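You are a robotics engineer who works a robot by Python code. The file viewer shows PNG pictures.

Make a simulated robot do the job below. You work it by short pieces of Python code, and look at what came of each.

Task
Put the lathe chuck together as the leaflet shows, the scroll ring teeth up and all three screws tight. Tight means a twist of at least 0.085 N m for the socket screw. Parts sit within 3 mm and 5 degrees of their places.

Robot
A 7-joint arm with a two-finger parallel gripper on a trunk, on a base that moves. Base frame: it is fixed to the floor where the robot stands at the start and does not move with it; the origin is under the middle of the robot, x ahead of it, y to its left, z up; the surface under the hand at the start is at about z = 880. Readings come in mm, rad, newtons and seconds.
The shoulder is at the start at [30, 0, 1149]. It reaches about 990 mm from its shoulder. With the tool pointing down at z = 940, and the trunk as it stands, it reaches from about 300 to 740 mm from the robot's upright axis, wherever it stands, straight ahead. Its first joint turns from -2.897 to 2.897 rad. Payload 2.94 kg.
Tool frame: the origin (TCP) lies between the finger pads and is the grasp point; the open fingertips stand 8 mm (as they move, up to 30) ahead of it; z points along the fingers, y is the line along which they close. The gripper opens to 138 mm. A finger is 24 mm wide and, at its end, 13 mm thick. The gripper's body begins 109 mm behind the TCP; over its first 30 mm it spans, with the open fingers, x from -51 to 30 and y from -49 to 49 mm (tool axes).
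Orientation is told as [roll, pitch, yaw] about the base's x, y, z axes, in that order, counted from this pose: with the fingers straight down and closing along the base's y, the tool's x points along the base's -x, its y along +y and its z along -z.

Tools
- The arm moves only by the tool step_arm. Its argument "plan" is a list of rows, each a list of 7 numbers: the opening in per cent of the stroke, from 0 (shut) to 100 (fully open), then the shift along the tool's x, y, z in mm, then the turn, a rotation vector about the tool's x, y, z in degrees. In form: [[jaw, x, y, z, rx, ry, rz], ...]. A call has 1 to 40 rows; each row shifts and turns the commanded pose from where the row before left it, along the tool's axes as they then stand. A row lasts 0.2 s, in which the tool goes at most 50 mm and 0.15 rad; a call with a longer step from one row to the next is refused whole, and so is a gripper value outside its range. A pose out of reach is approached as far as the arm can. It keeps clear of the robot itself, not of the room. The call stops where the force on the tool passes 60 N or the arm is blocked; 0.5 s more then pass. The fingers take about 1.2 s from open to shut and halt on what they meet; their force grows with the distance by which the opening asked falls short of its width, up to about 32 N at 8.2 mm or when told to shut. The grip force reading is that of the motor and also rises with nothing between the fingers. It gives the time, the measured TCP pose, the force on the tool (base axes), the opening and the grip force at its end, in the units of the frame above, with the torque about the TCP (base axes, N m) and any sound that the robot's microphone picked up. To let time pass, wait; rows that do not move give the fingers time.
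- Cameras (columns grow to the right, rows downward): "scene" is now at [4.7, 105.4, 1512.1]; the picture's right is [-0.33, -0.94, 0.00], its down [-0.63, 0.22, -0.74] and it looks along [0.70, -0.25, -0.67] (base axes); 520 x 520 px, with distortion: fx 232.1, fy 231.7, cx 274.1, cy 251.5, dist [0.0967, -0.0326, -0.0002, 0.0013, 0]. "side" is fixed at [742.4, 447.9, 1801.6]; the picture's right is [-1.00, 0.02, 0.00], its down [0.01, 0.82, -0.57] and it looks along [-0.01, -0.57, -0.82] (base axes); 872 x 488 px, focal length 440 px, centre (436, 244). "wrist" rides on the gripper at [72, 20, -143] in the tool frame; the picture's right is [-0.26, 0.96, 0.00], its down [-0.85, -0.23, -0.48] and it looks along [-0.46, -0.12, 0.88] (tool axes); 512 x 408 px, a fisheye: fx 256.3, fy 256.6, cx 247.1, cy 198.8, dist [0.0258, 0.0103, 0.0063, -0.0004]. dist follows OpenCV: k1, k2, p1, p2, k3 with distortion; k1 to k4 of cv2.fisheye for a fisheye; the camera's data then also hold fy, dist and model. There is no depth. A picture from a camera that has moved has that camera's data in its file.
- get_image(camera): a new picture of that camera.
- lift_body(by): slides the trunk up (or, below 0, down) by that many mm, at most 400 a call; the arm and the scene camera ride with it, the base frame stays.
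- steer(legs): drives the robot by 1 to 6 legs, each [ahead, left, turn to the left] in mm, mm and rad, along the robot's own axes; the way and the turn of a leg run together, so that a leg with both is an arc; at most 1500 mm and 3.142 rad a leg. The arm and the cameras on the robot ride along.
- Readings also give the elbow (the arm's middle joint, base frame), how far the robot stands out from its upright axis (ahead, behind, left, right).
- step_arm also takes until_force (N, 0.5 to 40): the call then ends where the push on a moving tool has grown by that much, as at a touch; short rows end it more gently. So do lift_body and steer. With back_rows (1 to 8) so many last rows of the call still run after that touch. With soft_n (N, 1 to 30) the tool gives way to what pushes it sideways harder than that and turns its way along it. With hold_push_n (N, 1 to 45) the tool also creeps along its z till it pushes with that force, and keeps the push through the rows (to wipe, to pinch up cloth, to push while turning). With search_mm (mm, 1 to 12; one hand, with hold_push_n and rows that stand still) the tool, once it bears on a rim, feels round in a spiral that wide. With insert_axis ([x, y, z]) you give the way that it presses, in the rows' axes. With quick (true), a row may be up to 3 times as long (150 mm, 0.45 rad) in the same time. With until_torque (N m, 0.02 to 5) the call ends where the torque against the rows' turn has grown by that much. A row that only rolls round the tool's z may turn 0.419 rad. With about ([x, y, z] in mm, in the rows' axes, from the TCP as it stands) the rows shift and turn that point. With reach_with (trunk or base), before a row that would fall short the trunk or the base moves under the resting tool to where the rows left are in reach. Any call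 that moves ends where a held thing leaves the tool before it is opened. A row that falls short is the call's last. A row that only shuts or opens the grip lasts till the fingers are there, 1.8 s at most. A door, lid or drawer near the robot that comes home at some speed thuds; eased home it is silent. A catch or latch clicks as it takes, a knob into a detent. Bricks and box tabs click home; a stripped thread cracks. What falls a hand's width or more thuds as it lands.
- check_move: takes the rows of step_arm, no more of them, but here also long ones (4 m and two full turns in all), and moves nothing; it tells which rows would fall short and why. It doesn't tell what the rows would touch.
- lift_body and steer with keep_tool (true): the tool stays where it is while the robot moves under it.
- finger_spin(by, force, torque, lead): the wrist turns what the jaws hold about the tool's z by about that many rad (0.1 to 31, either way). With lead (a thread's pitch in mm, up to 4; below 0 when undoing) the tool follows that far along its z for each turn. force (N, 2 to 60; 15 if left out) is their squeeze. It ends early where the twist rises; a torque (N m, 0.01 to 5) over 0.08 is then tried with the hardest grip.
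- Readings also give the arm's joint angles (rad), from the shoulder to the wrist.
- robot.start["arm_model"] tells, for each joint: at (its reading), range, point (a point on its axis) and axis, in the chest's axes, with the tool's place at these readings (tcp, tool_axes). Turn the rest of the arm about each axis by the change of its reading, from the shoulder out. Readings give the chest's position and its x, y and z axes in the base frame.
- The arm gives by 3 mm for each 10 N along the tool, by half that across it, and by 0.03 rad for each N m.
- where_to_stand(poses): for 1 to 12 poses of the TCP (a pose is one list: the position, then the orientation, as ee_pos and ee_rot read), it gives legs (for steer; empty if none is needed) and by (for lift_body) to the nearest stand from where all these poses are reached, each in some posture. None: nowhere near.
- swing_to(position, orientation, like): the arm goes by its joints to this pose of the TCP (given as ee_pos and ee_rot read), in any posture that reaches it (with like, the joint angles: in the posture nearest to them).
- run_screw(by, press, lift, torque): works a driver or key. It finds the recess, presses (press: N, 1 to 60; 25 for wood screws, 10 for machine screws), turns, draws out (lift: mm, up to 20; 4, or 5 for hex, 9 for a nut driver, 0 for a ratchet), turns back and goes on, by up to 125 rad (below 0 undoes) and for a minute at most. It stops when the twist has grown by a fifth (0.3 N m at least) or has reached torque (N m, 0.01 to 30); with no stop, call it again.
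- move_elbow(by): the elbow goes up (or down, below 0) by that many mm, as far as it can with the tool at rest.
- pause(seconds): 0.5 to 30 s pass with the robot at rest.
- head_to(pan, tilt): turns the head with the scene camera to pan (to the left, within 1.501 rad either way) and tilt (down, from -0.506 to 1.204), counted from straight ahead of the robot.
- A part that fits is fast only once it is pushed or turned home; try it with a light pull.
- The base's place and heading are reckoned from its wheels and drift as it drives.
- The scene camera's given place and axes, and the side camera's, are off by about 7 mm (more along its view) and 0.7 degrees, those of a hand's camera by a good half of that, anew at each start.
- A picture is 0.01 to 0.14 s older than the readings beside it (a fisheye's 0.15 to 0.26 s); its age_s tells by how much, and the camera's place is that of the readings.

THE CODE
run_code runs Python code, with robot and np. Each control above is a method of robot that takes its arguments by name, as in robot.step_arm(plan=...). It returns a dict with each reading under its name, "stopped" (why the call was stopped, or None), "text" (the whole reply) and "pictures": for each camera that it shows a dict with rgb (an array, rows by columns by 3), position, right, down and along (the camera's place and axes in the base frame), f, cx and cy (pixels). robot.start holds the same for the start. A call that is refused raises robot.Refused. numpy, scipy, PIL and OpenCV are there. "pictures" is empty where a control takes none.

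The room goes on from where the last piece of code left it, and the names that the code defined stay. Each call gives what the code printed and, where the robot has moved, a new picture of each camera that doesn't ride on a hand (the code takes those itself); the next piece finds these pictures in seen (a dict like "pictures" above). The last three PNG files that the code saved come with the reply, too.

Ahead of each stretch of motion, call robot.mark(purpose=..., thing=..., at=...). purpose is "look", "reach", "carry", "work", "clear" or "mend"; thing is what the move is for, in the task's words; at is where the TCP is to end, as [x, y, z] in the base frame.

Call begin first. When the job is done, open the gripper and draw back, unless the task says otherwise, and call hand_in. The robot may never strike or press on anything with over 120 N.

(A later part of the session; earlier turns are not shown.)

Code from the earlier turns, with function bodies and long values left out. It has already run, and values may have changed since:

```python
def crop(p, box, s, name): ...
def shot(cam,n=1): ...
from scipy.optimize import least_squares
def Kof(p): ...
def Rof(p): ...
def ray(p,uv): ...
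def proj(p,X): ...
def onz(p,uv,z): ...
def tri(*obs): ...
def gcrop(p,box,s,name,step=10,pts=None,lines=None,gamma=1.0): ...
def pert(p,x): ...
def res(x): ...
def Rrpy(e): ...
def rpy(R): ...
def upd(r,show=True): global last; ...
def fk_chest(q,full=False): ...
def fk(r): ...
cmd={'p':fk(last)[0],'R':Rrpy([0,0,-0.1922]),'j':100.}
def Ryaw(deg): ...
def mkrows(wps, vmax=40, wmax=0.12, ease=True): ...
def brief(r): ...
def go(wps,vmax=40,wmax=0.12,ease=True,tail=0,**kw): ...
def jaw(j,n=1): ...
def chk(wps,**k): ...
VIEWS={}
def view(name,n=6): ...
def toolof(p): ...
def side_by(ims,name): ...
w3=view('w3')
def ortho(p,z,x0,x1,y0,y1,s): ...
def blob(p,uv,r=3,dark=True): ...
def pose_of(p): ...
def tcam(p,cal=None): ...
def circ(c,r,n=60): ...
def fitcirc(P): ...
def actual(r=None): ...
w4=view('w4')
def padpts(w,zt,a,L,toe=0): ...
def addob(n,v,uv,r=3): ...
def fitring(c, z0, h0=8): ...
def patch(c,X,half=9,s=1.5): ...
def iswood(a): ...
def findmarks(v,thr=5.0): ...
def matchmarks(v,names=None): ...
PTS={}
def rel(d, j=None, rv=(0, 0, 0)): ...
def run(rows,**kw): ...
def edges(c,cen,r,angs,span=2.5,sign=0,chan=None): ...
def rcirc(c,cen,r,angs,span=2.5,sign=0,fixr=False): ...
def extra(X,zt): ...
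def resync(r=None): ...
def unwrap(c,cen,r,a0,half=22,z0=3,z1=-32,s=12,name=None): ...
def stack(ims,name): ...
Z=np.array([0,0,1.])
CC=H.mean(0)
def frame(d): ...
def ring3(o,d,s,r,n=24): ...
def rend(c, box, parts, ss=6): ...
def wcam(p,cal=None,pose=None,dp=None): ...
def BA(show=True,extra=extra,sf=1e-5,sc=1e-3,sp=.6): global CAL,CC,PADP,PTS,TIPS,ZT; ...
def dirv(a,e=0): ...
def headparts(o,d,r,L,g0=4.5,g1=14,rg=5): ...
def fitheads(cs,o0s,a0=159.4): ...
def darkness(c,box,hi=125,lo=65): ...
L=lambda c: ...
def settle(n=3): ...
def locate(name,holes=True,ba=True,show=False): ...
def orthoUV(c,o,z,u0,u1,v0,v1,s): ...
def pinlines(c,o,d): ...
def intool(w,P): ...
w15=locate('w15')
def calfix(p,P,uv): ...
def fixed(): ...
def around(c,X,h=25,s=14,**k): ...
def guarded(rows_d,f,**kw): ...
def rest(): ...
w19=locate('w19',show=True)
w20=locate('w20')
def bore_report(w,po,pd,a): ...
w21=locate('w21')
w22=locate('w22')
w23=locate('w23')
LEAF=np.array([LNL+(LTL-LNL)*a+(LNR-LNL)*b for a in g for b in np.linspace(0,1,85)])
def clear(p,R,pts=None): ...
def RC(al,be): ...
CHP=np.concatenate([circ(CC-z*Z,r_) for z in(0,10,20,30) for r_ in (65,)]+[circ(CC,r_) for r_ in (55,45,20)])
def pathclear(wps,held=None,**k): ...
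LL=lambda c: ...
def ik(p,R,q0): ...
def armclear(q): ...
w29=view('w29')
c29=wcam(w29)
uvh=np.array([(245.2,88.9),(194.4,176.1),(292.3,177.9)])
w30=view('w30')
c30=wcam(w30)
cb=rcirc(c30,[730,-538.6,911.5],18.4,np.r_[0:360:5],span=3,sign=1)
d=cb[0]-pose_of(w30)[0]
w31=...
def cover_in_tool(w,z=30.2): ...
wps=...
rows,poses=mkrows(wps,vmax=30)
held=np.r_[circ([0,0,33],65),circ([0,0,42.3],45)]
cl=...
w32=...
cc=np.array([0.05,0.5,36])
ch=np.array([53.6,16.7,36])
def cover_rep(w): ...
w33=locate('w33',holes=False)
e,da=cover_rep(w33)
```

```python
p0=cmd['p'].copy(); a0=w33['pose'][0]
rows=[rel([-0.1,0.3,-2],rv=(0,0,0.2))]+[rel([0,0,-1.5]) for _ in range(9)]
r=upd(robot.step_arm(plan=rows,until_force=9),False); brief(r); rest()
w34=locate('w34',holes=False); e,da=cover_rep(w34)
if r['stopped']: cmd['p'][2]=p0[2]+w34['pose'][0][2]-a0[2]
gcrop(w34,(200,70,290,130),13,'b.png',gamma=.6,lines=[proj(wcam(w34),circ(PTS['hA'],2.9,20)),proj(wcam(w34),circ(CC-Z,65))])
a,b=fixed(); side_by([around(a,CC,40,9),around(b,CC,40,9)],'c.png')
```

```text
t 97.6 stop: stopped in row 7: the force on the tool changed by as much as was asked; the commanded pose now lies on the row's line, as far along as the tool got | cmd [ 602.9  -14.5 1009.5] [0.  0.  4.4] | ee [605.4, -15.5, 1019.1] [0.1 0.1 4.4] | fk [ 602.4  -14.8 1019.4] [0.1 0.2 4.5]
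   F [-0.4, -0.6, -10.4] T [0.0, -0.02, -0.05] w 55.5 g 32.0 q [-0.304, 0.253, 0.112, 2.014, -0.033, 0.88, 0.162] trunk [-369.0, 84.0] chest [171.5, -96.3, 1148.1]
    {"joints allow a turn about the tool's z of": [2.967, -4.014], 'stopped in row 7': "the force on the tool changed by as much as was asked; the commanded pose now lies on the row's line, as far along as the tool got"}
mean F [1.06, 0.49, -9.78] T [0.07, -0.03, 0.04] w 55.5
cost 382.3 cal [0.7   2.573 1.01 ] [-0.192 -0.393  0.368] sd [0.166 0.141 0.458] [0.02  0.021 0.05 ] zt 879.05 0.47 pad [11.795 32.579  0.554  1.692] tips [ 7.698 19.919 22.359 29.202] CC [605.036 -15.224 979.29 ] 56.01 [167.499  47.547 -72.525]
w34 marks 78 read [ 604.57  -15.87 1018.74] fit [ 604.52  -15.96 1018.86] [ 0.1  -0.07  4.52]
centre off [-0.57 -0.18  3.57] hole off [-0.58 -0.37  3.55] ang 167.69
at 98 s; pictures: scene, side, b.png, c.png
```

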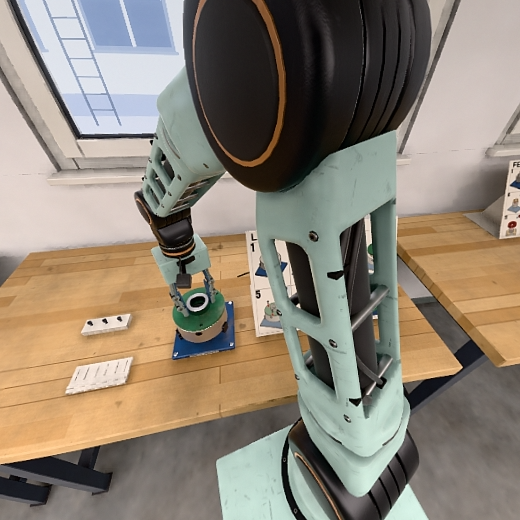

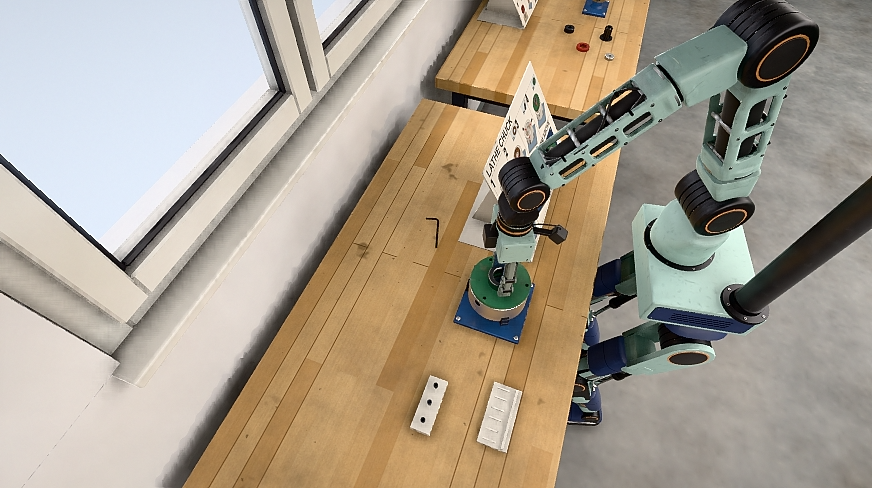

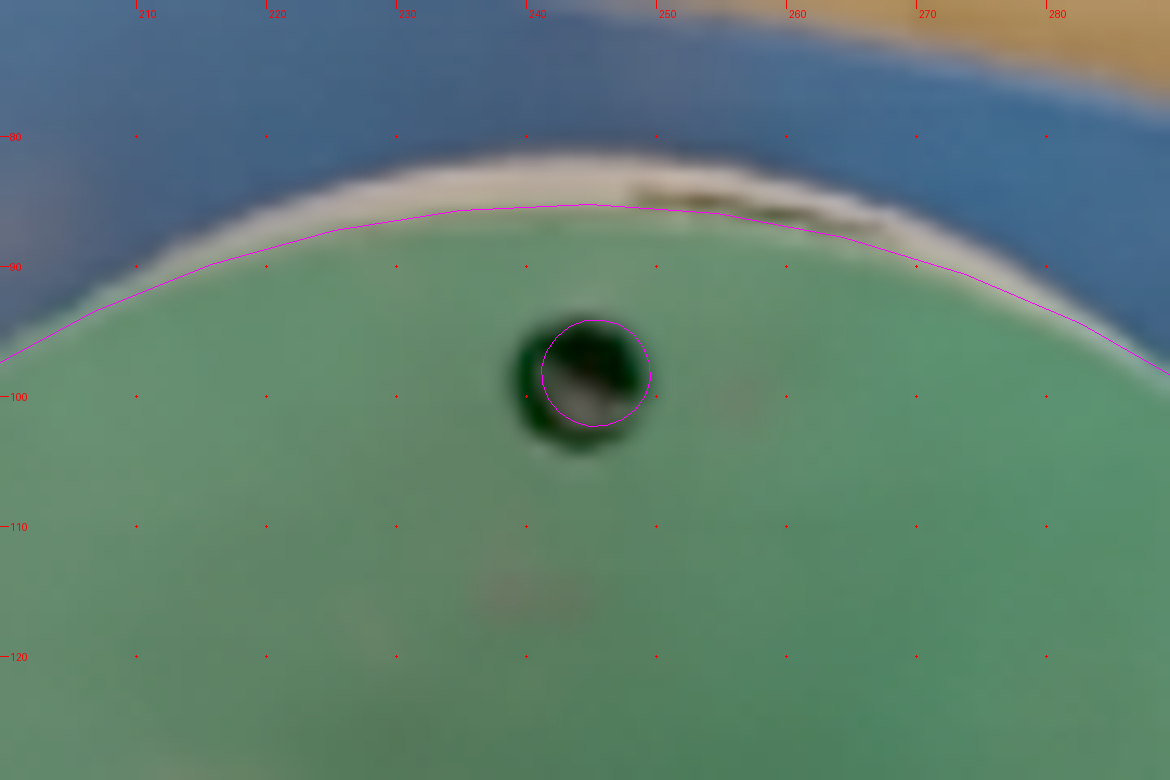

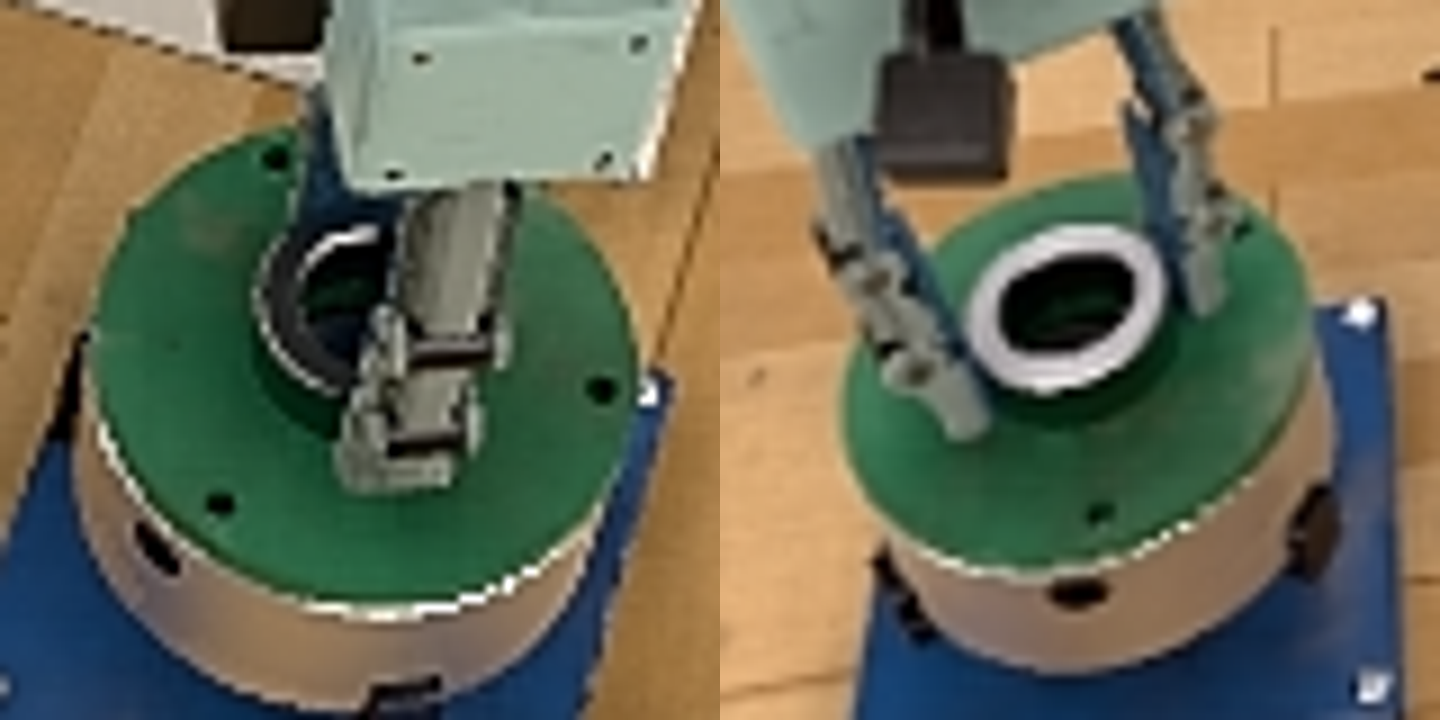

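```python
robot.mark(purpose='work',thing='cover',at=[605,-15.8,1018.5])
r=run([rel([0.5,0.1,-1],rv=(0,0,0.15)),rel([0,0,-2]),rel([0,0,-2]),rel([0,0,-2])]+settle(3)); rest()
w35=locate('w35',holes=False); e,da=cover_rep(w35)
t35=tcam(w35)
gcrop(w35,(200,70,290,130),13,'b.png',gamma=.6,lines=[proj(wcam(w35),circ(PTS['hA'],2.9,20)),proj(wcam(w35),circ(CC-Z,65))])
side_by([gcrop(w,(210,155,275,220),10,None,gamma=.5,lines=[proj(tcam(w),circ([0.05,.5,z],18.3)) for z in (30.2,36.2,42.2)]) for w in (w31,w35)],'c.png')
hc=onz(c29,uvh,891); side_by([around(c29,h,8,28,gamma=.5,lines=[proj(c29,circ(h-z*Z,3.3,20)) for z in (0,6,9)]) for h in hc],'a.png')
```

```text
t 99.5 stop: None | cmd [ 603.4  -14.4 1012.7] [0.  0.  4.3] | ee [605.1, -15.5, 1019.1] [ 0.2 -0.2  4.4] | fk [ 603.4  -14.5 1019.1] [ 0.2 -0.3  4.6]
   F [1.6, 0.4, 6.0] T [-0.22, -0.09, -0.14] w 55.5 g 32.0 q [-0.304, 0.25, 0.112, 2.019, -0.033, 0.869, 0.161] trunk [-369.0, 84.0] chest [170.4, -96.2, 1149.4]
    {'mean force': [1.81, 0.99, 5.51], "joints allow a turn about the tool's z of": [2.967, -4.014]}
mean F [2.13, 0.89, 5.51] T [-0.02, -0.04, -0.06] w 55.5
cost 398.2 cal [0.713 2.579 1.008] [-0.189 -0.397  0.366] sd [0.165 0.14  0.457] [0.02  0.021 0.05 ] zt 879.07 0.47 pad [11.796 32.577  0.556  1.694] tips [ 7.695 19.915 22.355 29.194] CC [605.047 -15.209 979.314] 56.01 [167.503  47.55  -72.522]
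w35 marks 74 read [ 604.6   -15.66 1018.9 ] fit [ 604.31  -15.85 1018.88] [ 0.17 -0.31  4.46]
centre off [-0.64 -0.03  3.56] hole off [-0.64 -0.15  3.34] ang 167.63
at 100 s; pictures: scene, side, b.png, c.png, a.png
```

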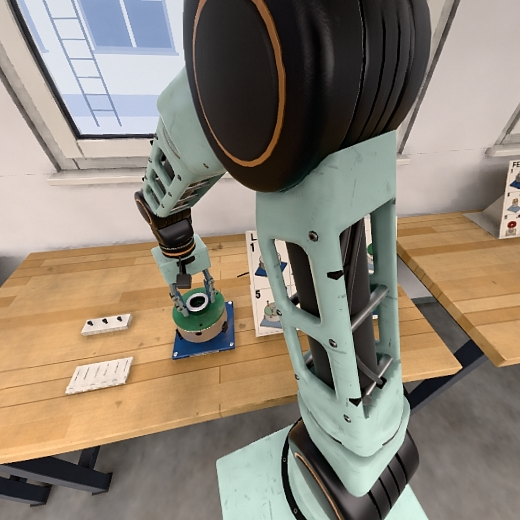

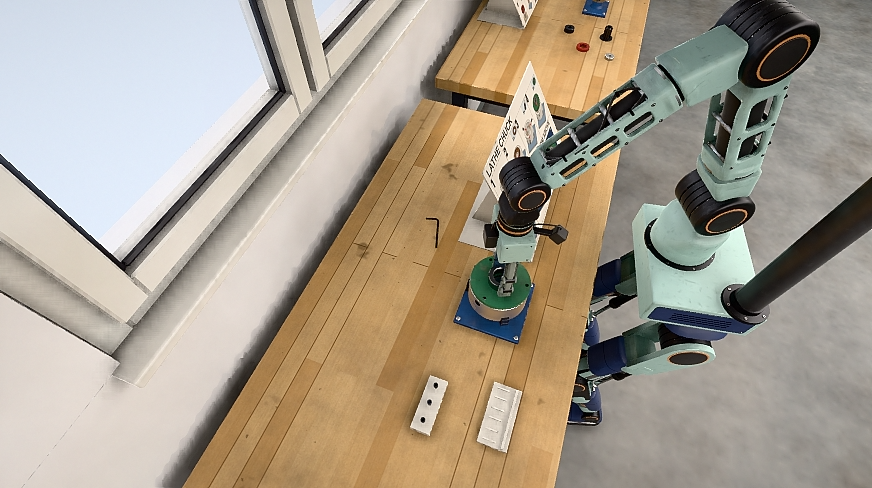

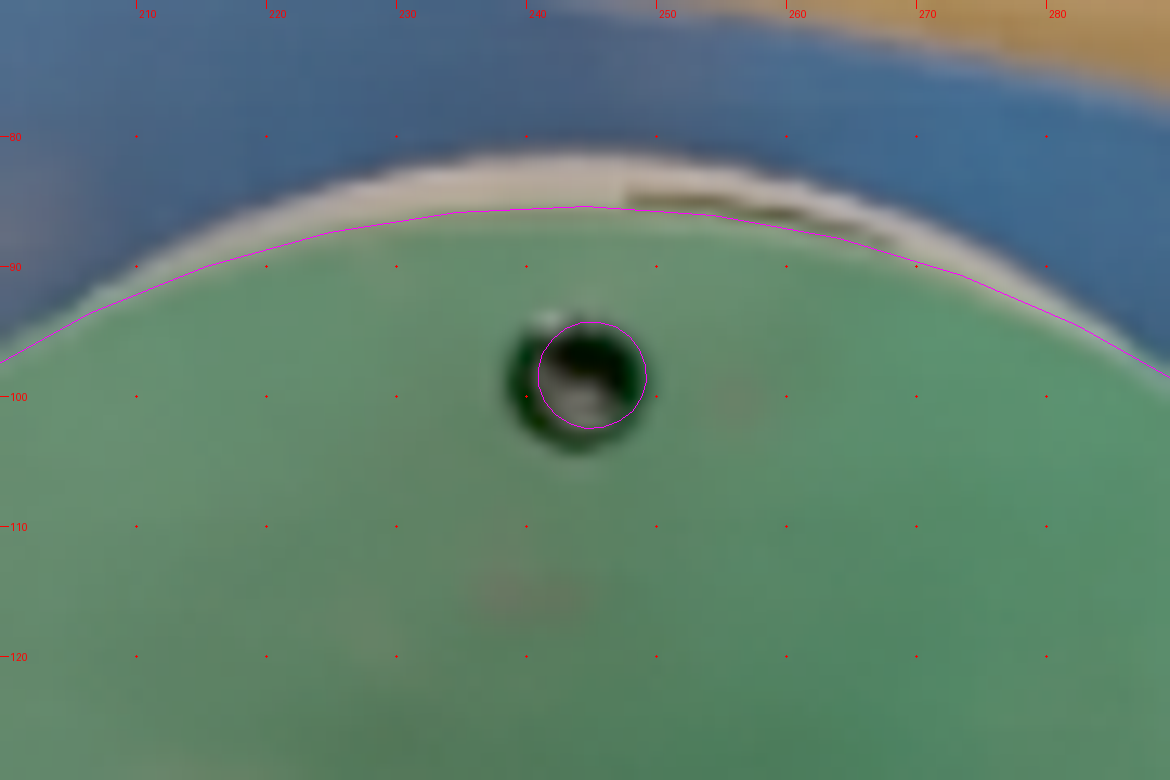

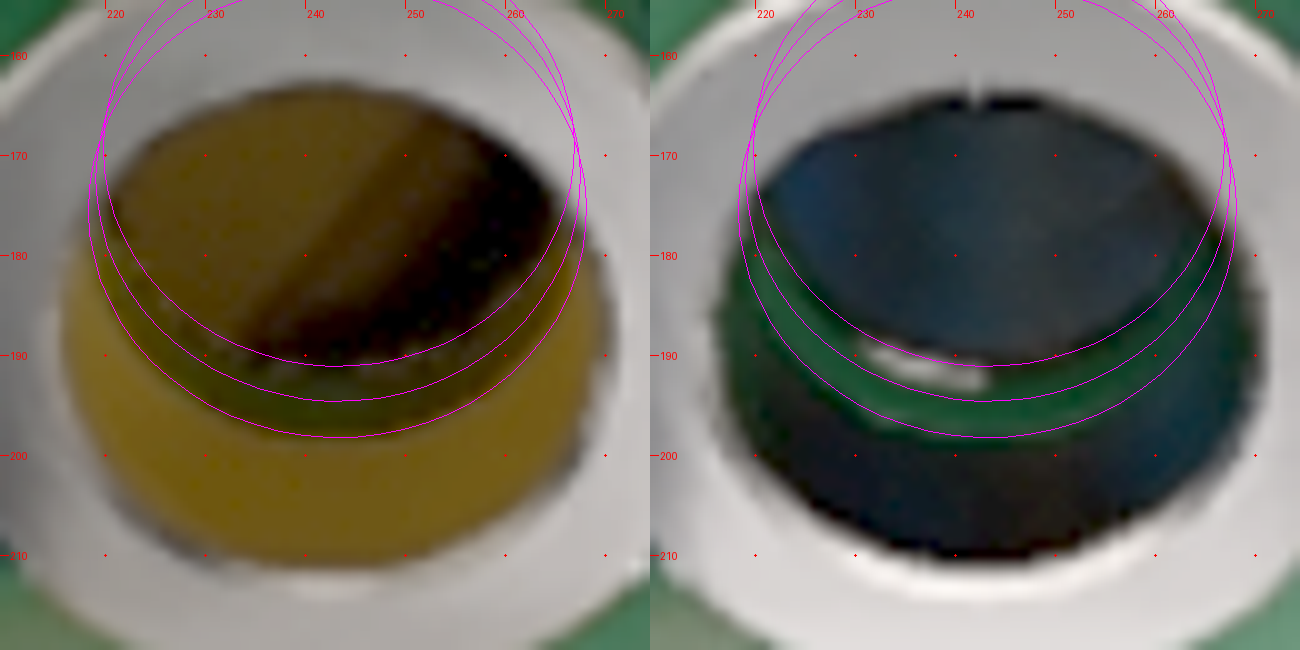

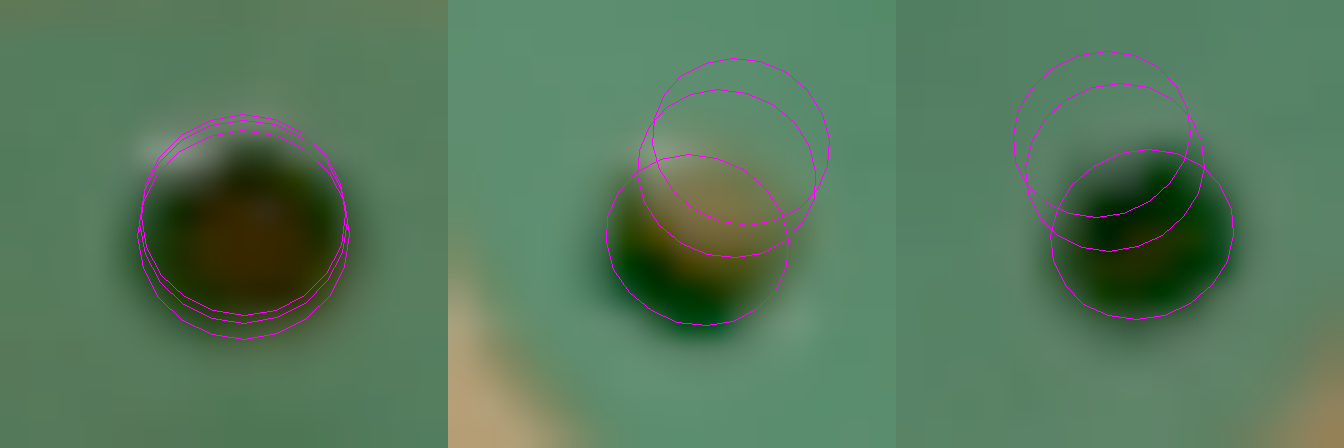

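```python
cc=np.array([0.0,0.5,39.4]); ch=np.array([53.6,16.7,39.4])
r=run([rel([0.4,0.2,2.5]),rel([0.5,0.2,2.5]),rel([0.4,0,0])]+settle(3))
w36=locate('w36',holes=False); e,da=cover_rep(w36); _=cover_in_tool(w36)
gcrop(w36,(200,70,290,130),13,'b.png',gamma=.6,lines=[proj(wcam(w36),circ(PTS['hA'],2.9,20)),proj(wcam(w36),circ(CC-Z,65))])
```

```text
t 101.3 stop: None | cmd [ 604.7  -14.  1017.7] [0.  0.  4.3] | ee [604.7, -16.9, 1018.3] [0.1 0.2 4.5] | fk [ 603.6  -14.5 1019.1] [0.1 0.1 4.6]
   F [-1.4, -0.9, -4.4] T [-0.34, -0.05, -0.07] w 55.5 g 32.3 q [-0.305, 0.255, 0.112, 2.012, -0.035, 0.878, 0.164] trunk [-369.0, 84.0] chest [170.8, -96.2, 1149.4]
    {'mean force': [-1.1, -1.68, -4.98], "joints allow a turn about the tool's z of": [2.967, -4.014]}
cost 411.5 cal [0.713 2.584 1.   ] [-0.189 -0.397  0.365] sd [0.164 0.14  0.456] [0.02  0.02  0.049] zt 879.04 0.47 pad [11.796 32.579  0.559  1.695] tips [ 7.692 19.912 22.353 29.193] CC [605.053 -15.244 979.3  ] 56.01 [167.506  47.552 -72.521]
w36 marks 76 read [ 604.63  -16.28 1018.38] fit [ 604.58  -15.52 1018.8 ] [0.07 0.13 4.48]
centre off [-0.61  0.26  0.1 ] hole off [-0.66  0.12  0.26] ang 167.66
rim [ 0.424  0.371 30.5  ] 64.63 0.21 boss (array([0.45 , 0.391, 9.7  ]), 18.12, 0.2, 72) hole (array([53.683, 16.13 , 30.2  ]), 3.5, 0.11, 36) rad 55.54 ang 16.48
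at 101 s; pictures: scene, side, b.png
```

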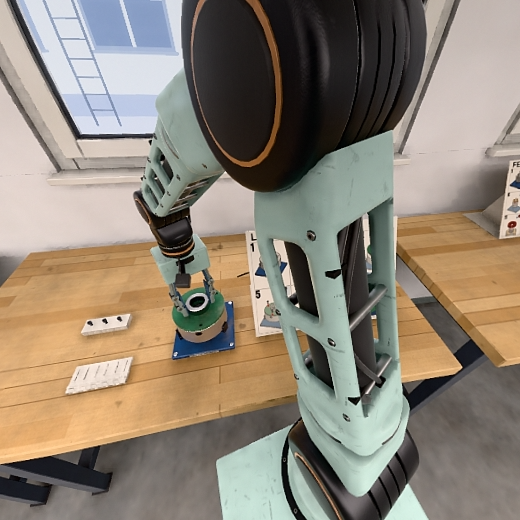

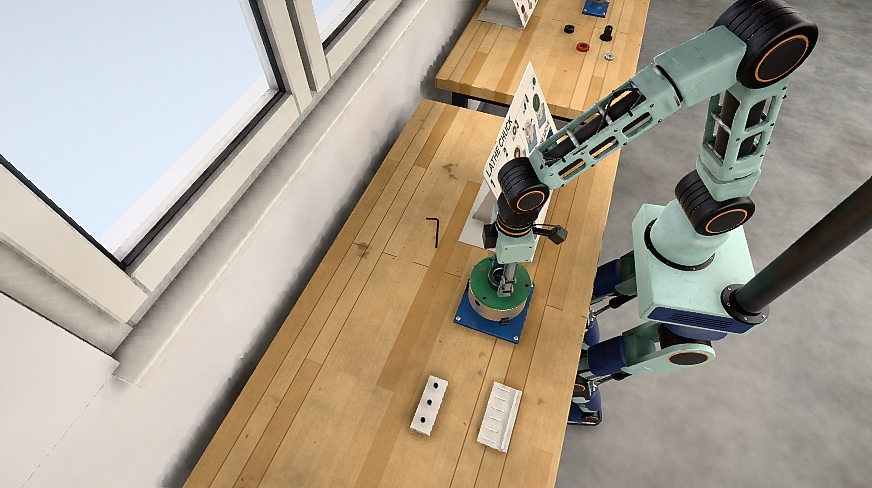

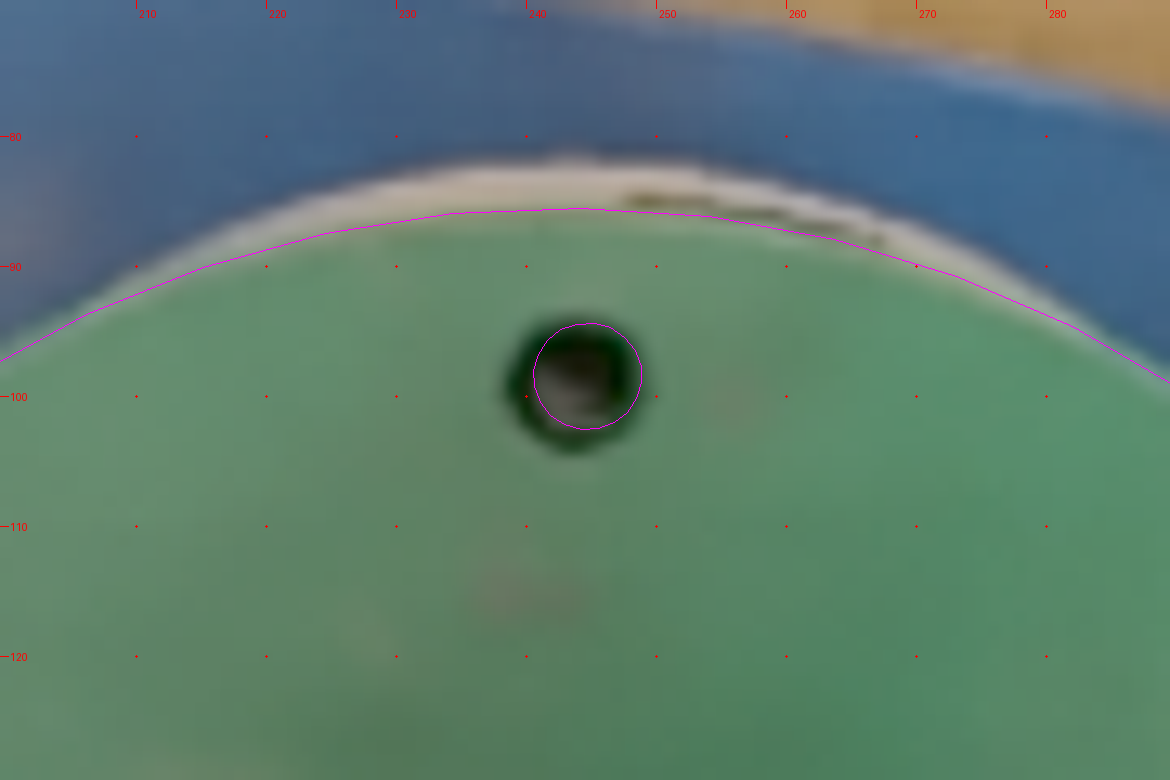

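```python
r=run([rel([0.5,-0.2,0.4]),rel([0.5,-0.1,0])]+settle(3))
def cover_now(w):
    c=wcam(w); zt=CC[2]+9.2; rim=rcirc(c,[*CC[:2],zt-.4],64.6,np.r_[100:250:3,-40:28:3],span=1.5); h=rcirc(c,[*PTS['hA'][:2],zt],3.4,np.r_[0:360:10],span=1.5); b=rcirc(c,[*CC[:2],zt+20.5],18.2,np.r_[0:360:5],sign=1)
    print('rim',(rim[0]-CC)[:2].round(2),rim[1:],'hole',(h[0]-PTS['hA'])[:2].round(2),h[1],'boss',(b[0]-CC)[:2].round(2))
w37=locate('w37',holes=False)
for w in (w34,w35,w36,w37): cover_now(w)
gcrop(w37,(200,70,290,130),13,'b.png',gamma=.6,lines=[proj(wcam(w37),circ(PTS['hA'],2.9,20)),proj(wcam(w37),circ(CC-Z,65))])
```

```text
t 102.4 stop: None | cmd [ 605.7  -14.3 1018.1] [0.  0.  4.3] | ee [606.1, -15.8, 1019.8] [0.1 0.2 4.5] | fk [ 605.1  -14.2 1019.7] [0.2 0.1 4.6]
   F [-2.4, 0.3, -5.0] T [-0.27, 0.01, -0.08] w 55.5 g 31.6 q [-0.304, 0.257, 0.112, 2.007, -0.033, 0.88, 0.161] trunk [-369.0, 84.0] chest [170.7, -96.0, 1149.4]
    {'mean force': [-1.79, 0.65, -6.07], "joints allow a turn about the tool's z of": [2.967, -4.014]}
cost 422.8 cal [0.72  2.597 0.99 ] [-0.187 -0.397  0.365] sd [0.164 0.139 0.455] [0.019 0.02  0.049] zt 879.02 0.46 pad [11.797 32.579  0.568  1.699] tips [ 7.694 19.918 22.36  29.206] CC [605.056 -15.299 979.309] 56.02 [167.507  47.552 -72.521]
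w37 marks 70 read [ 605.92  -16.58 1019.7 ] fit [ 605.85  -15.6  1019.04] [0.12 0.12 4.52]
rim [-0.91 -0.38] (64.66, 0.18, 73) hole [-0.57 -0.76] 3.49 boss [-0.85 -0.36]
rim [-1.08 -0.39] (64.73, 0.25, 73) hole [-0.53 -0.66] 3.44 boss [-0.89 -0.19]
rim [-1.04  0.04] (64.66, 0.18, 73) hole [-0.65 -0.46] 3.52 boss [-0.91  0.09]
rim [0.32 0.11] (64.65, 0.18, 73) hole [ 0.42 -0.64] 3.48 boss [0.36 0.15]
at 102 s; pictures: scene, side, b.png
```

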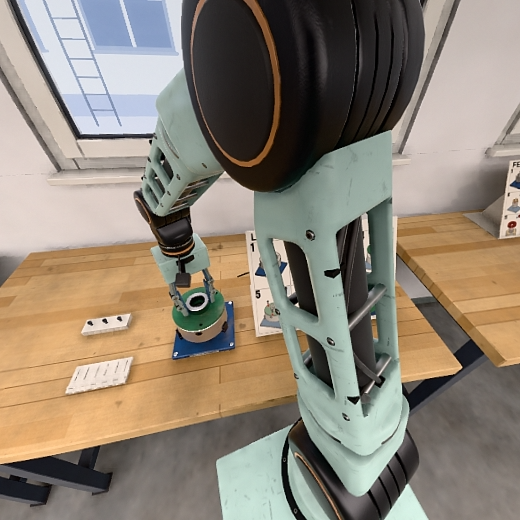

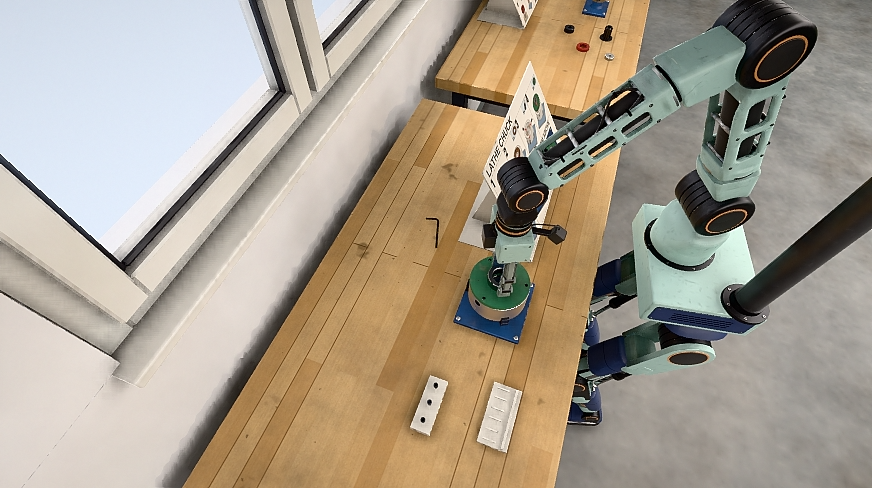

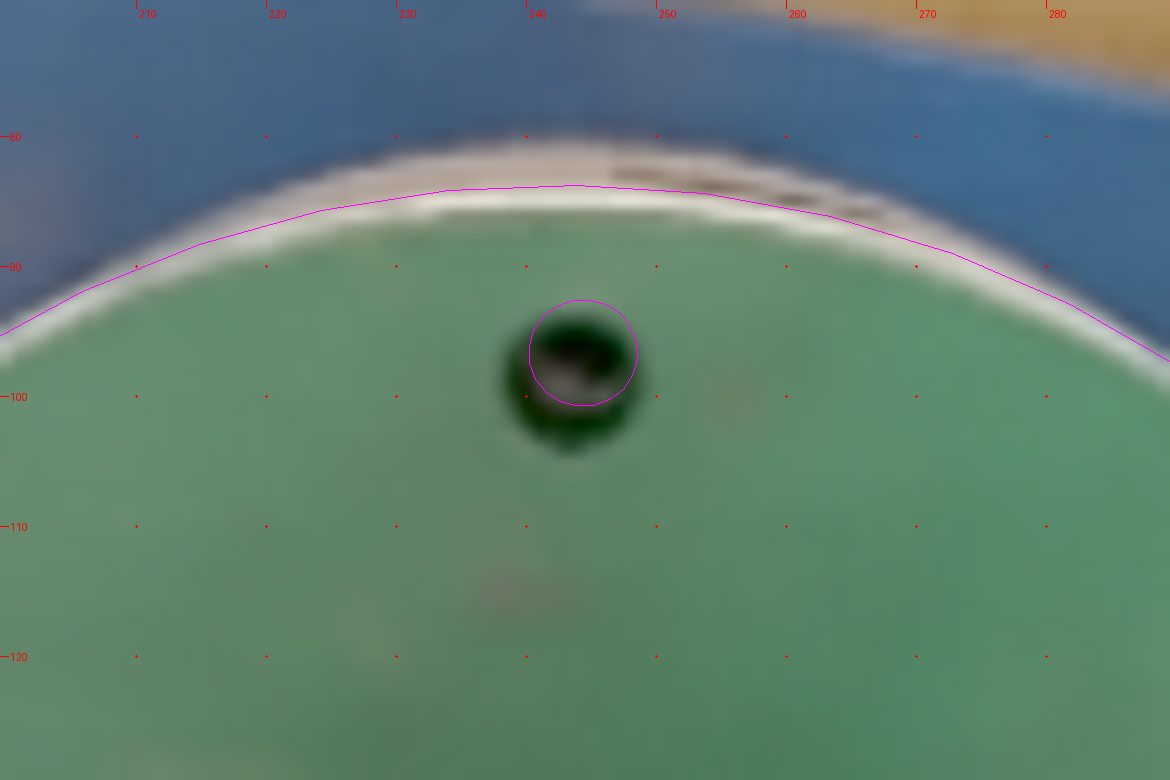

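```python
r=run([rel([-0.4,0,0],rv=(0,0,0.45)),rel([-0.3,0,0],rv=(0,0,0.4))]+settle(3))
w38=locate('w38',holes=False); cover_now(w38)
gcrop(w38,(200,70,290,130),13,'b.png',gamma=.6,lines=[proj(wcam(w38),circ(PTS['hA'],2.9,20)),proj(wcam(w38),circ(PTS['hA']+9.2*Z,3.5,20)),proj(wcam(w38),circ(CC-Z,65))])
```

```text
t 103.5 stop: None | cmd [ 605.   -14.3 1018.1] [0.  0.  3.4] | ee [606.1, -15.8, 1019.9] [0.1 0.1 3.3] | fk [ 604.5  -15.7 1019.1] [0.1 0.2 3.3]
   F [-0.4, 1.2, -6.0] T [0.21, 0.05, 0.08] w 55.5 g 31.7 q [-0.305, 0.257, 0.108, 2.009, -0.033, 0.88, 0.18] trunk [-369.0, 84.0] chest [170.9, -96.1, 1149.4]
    {'mean force': [-1.92, 0.2, -6.1], "joints allow a turn about the tool's z of": [2.967, -4.189]}
cost 435.5 cal [0.728 2.596 0.997] [-0.187 -0.399  0.362] sd [0.163 0.139 0.454] [0.019 0.02  0.049] zt 879.0 0.46 pad [11.797 32.574  0.568  1.701] tips [ 7.697 19.922 22.363 29.21 ] CC [605.057 -15.314 979.303] 56.02 [167.508  47.552 -72.521]
w38 marks 71 read [ 605.91  -15.89 1019.28] fit [ 605.89  -15.58 1019.25] [0.1  0.05 3.43]
rim [0.38 0.08] (64.67, 0.22, 73) hole [0.74 0.32] 3.53 boss [0.5  0.18]
at 104 s; pictures: scene, side, b.png
```

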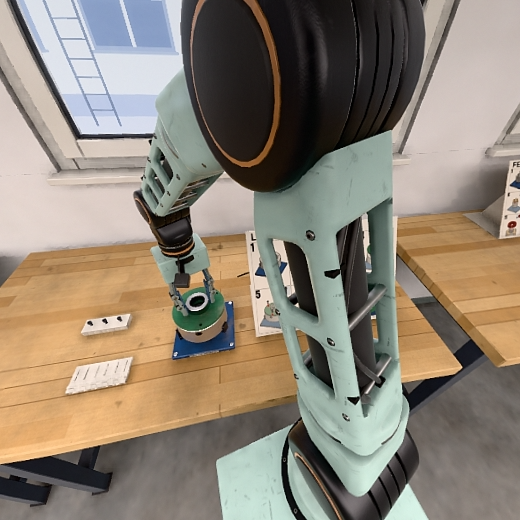

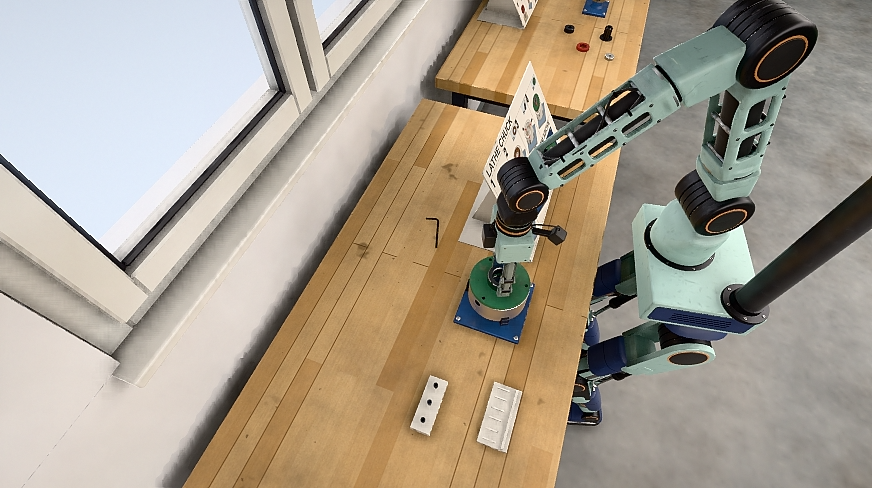

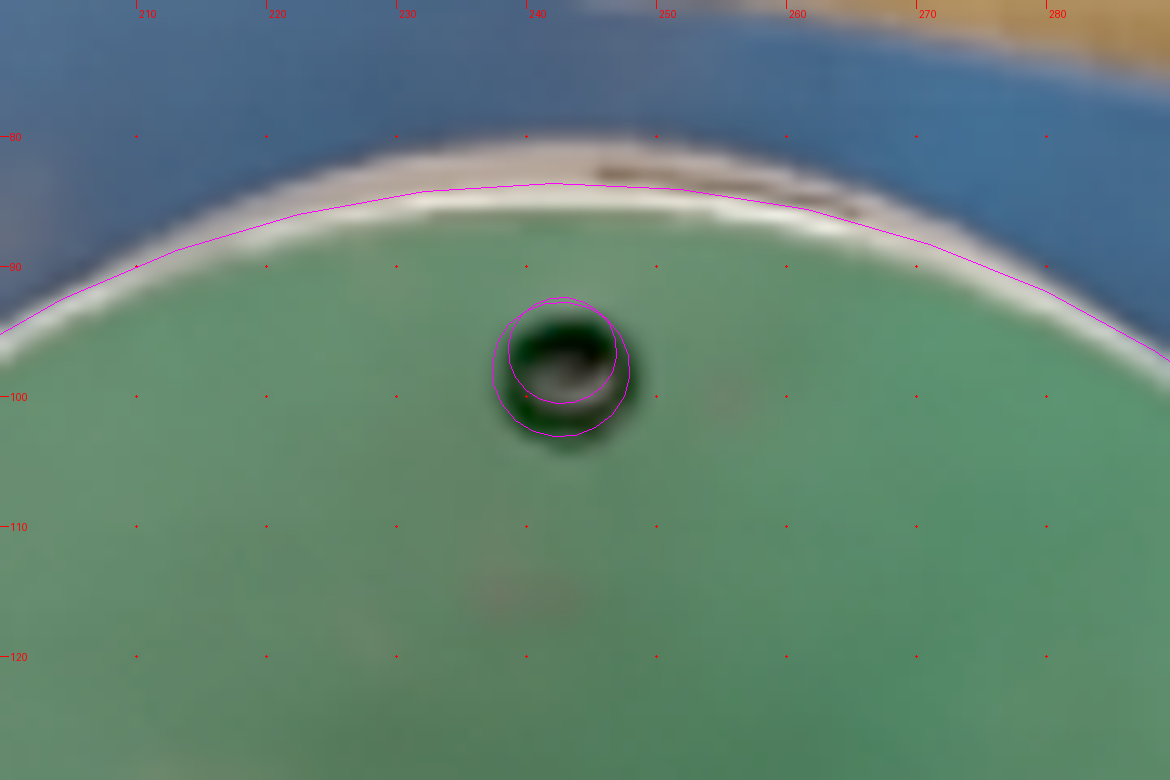

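```python
r=run([rel([-0.55,0,0],rv=(0,0,-0.2))]+settle(3))
w39=locate('w39',holes=False); cover_now(w39)
c19=wcam(w19); c3=wcam(w3); c15=wcam(w15); c23=wcam(w23)
side_by([gcrop(w19,(80,0,215,75),6,None,gamma=.55),gcrop(w3,(395,0,490,70),8,None,gamma=.55)],'a.png')
w=VIEWS['w24']; side_by([gcrop(w23,(435,185,500,230),10,None,gamma=.55),gcrop(w4,(460,0,512,45),12,None,gamma=.55)],'b.png')
gcrop(VIEWS['w20'],(70,0,215,75),10,'c.png',gamma=.5)
```

```text
t 104.4 stop: None | cmd [ 604.5  -14.3 1018.1] [0.  0.  3.6] | ee [605.9, -16.2, 1020.0] [0.1 0.1 3.3] | fk [ 603.8  -15.9 1019.4] [0.1 0.2 3.5]
   F [0.1, 1.5, -5.1] T [0.13, 0.04, 0.11] w 55.5 g 31.9 q [-0.305, 0.255, 0.108, 2.011, -0.033, 0.88, 0.178] trunk [-369.0, 84.0] chest [172.3, -97.0, 1148.6]
    {'mean force': [-0.3, 1.26, -5.96], "joints allow a turn about the tool's z of": [2.967, -4.189]}
cost 444.7 cal [0.731 2.599 1.005] [-0.186 -0.4    0.361] sd [0.163 0.138 0.454] [0.019 0.02  0.048] zt 878.98 0.46 pad [11.798 32.571  0.567  1.702] tips [ 7.7   19.926 22.368 29.215] CC [605.052 -15.328 979.29 ] 56.02 [167.507  47.551 -72.524]
w39 marks 70 read [ 605.71  -16.29 1019.35] fit [ 605.79  -15.98 1019.38] [0.08 0.07 3.47]
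rim [ 0.32 -0.46] (64.65, 0.21, 73) hole [ 0.59 -0.18] 3.52 boss [ 0.46 -0.18]
at 104 s; pictures: scene, side, a.png, b.png, c.png
```

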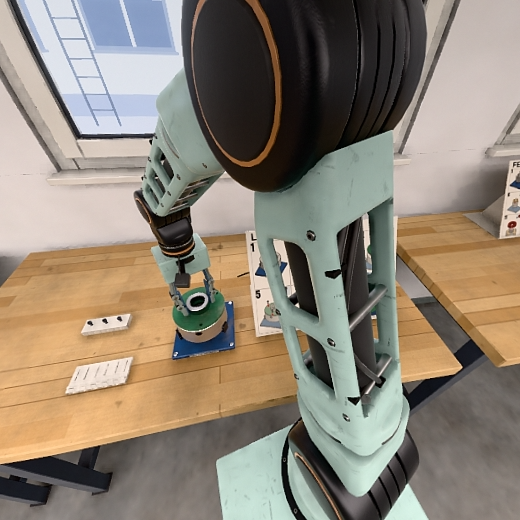

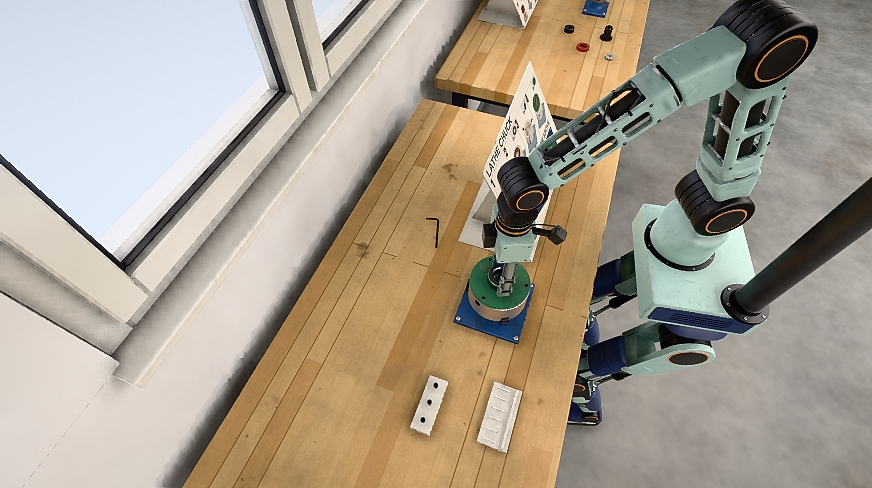

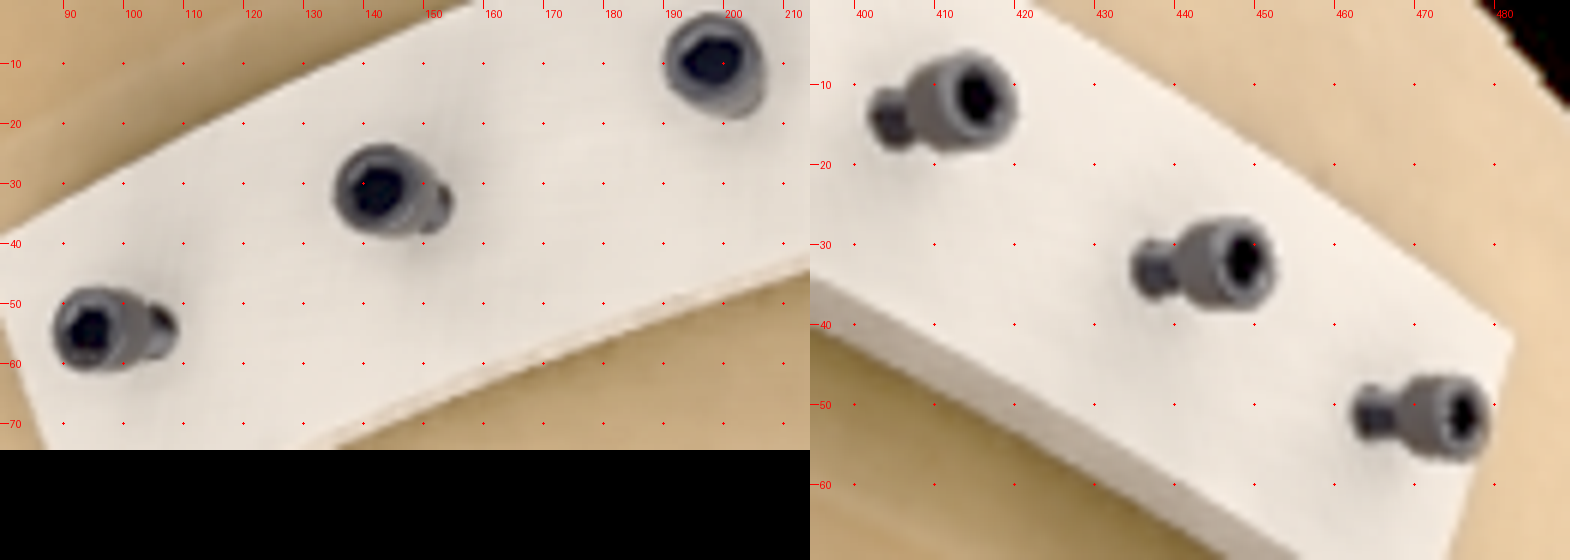

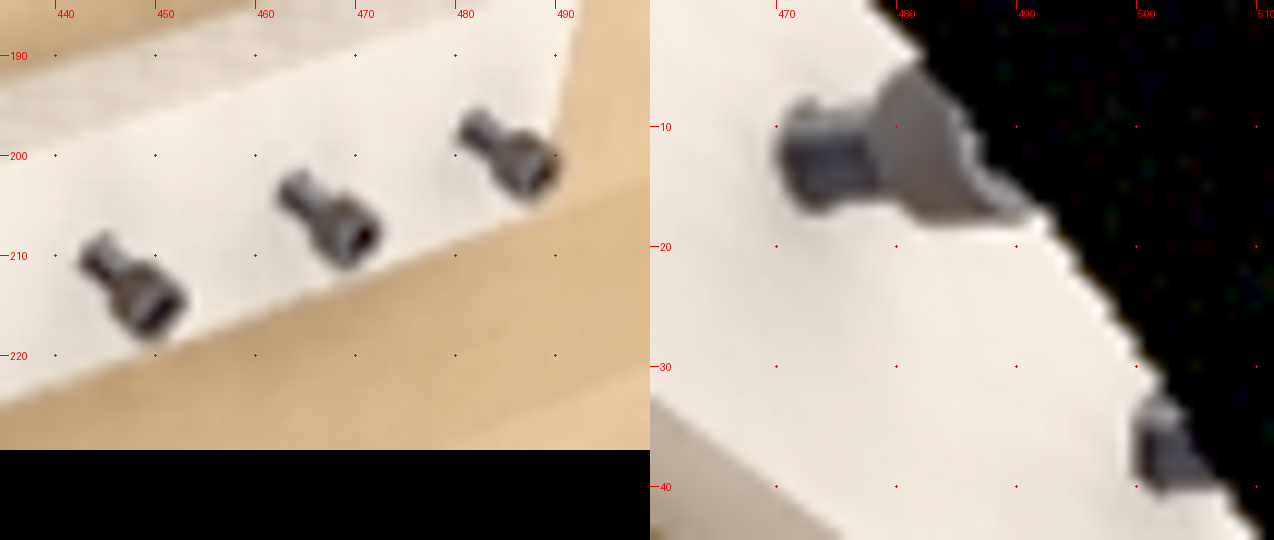

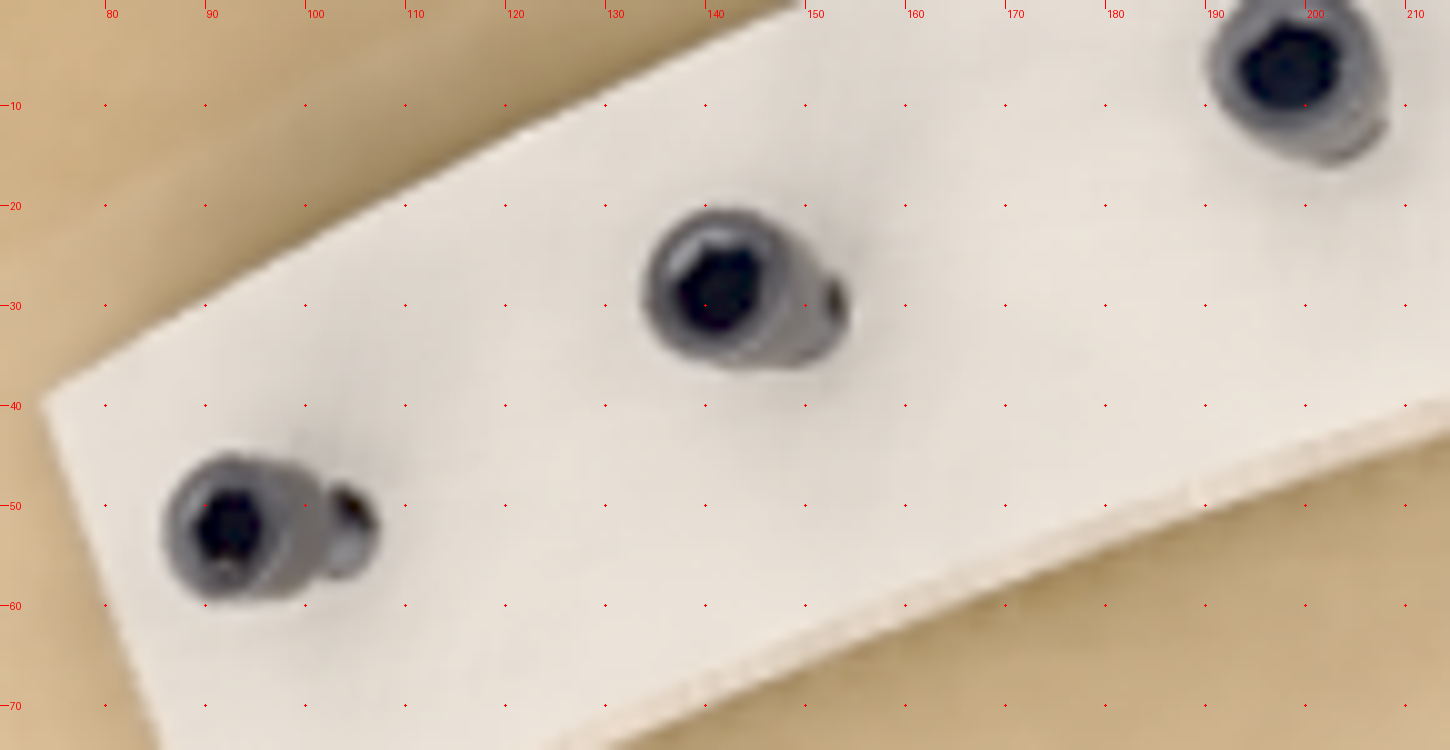

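```python
c20=wcam(w20); c4=wcam(w4); c21=wcam(w21); c22=wcam(w22)
S=[tri((c19,a),(c3,b),(c23,c)) for a,b,c in [((198.2,9.4),(415.3,11.7),(449.9,215.4)),((142.4,31.3),(448.5,31.8),(470.2,208.2)),((94.5,54.6),(476,51.4),(488.1,201.6))]]; print(S)
def scrparts(o,rh,hh,rs,L,d=-Z):
    cy=lambda a,b,ra:np.r_[ring3(o,d,a,ra),ring3(o,d,b,ra)]
    return [(np.r_[ring3(o,d,0,rh-.5),cy(.5,hh,rh)],255),(cy(hh,L,rs),255)]
def dk(c,b):
    g=c['rgb'][b[1]:b[3],b[0]:b[2]].astype(float)[...,0]; return np.clip((175-g)/(175-85),0,1)
cs=[c19,c20,c3,c23,c22,c15]; boxes=[[(lambda u:(max(int(u[0])-14,0),max(int(u[1])-12,0),int(u[0])+14,int(u[1])+12))(proj(c,o[0]-6*Z)[0]) for c in cs] for o in S]
def res(x): return np.concatenate([(rend(c,b,scrparts(np.r_[x[2*i:2*i+2],x[6]],*x[7:]))-dk(c,b)).ravel() for i in range(3) for c,b in zip(cs,boxes[i])])
x0=np.r_[np.ravel([o[0][:2] for o in S]),S[0][0][2],4.5,6,2.5,15]
s=least_squares(lambda d:res(x0+d-100),np.full(len(x0),100.),diff_step=.002,max_nfev=30); x=x0+s.x-100; print(x,s.cost,ZT)
SCR=[np.r_[x[2*i:2*i+2],x[6]] for i in range(3)]; SP=x[7:]
SL=lambda c,o,d=-Z,L=None:[proj(c,ring3(o,d,s,r)) for s,r in((0,SP[0]),(SP[1],SP[0]),(L or SP[3],SP[2]))]
side_by([gcrop(w3,(395,0,490,70),9,None,gamma=.55,lines=sum([SL(c3,o) for o in SCR],[])),gcrop(w23,(435,185,500,230),12,None,gamma=.55,lines=sum([SL(c23,o) for o in SCR],[]))],'a.png')
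```

```text
[(array([744.734, 181.547, 908.903]), [0.2, 0.48, 0.34]), (array([757.389, 215.377, 909.003]), [0.27, 0.26, 0.22]), (array([770.484, 249.09 , 908.748]), [0.3, 0.47, 0.35])]
[744.912 181.429 757.797 215.063 770.714 248.687 909.666   4.755   5.724
   3.464  14.709] 92.22617063902184 878.980650080865
at 104 s; pictures: a.png
```

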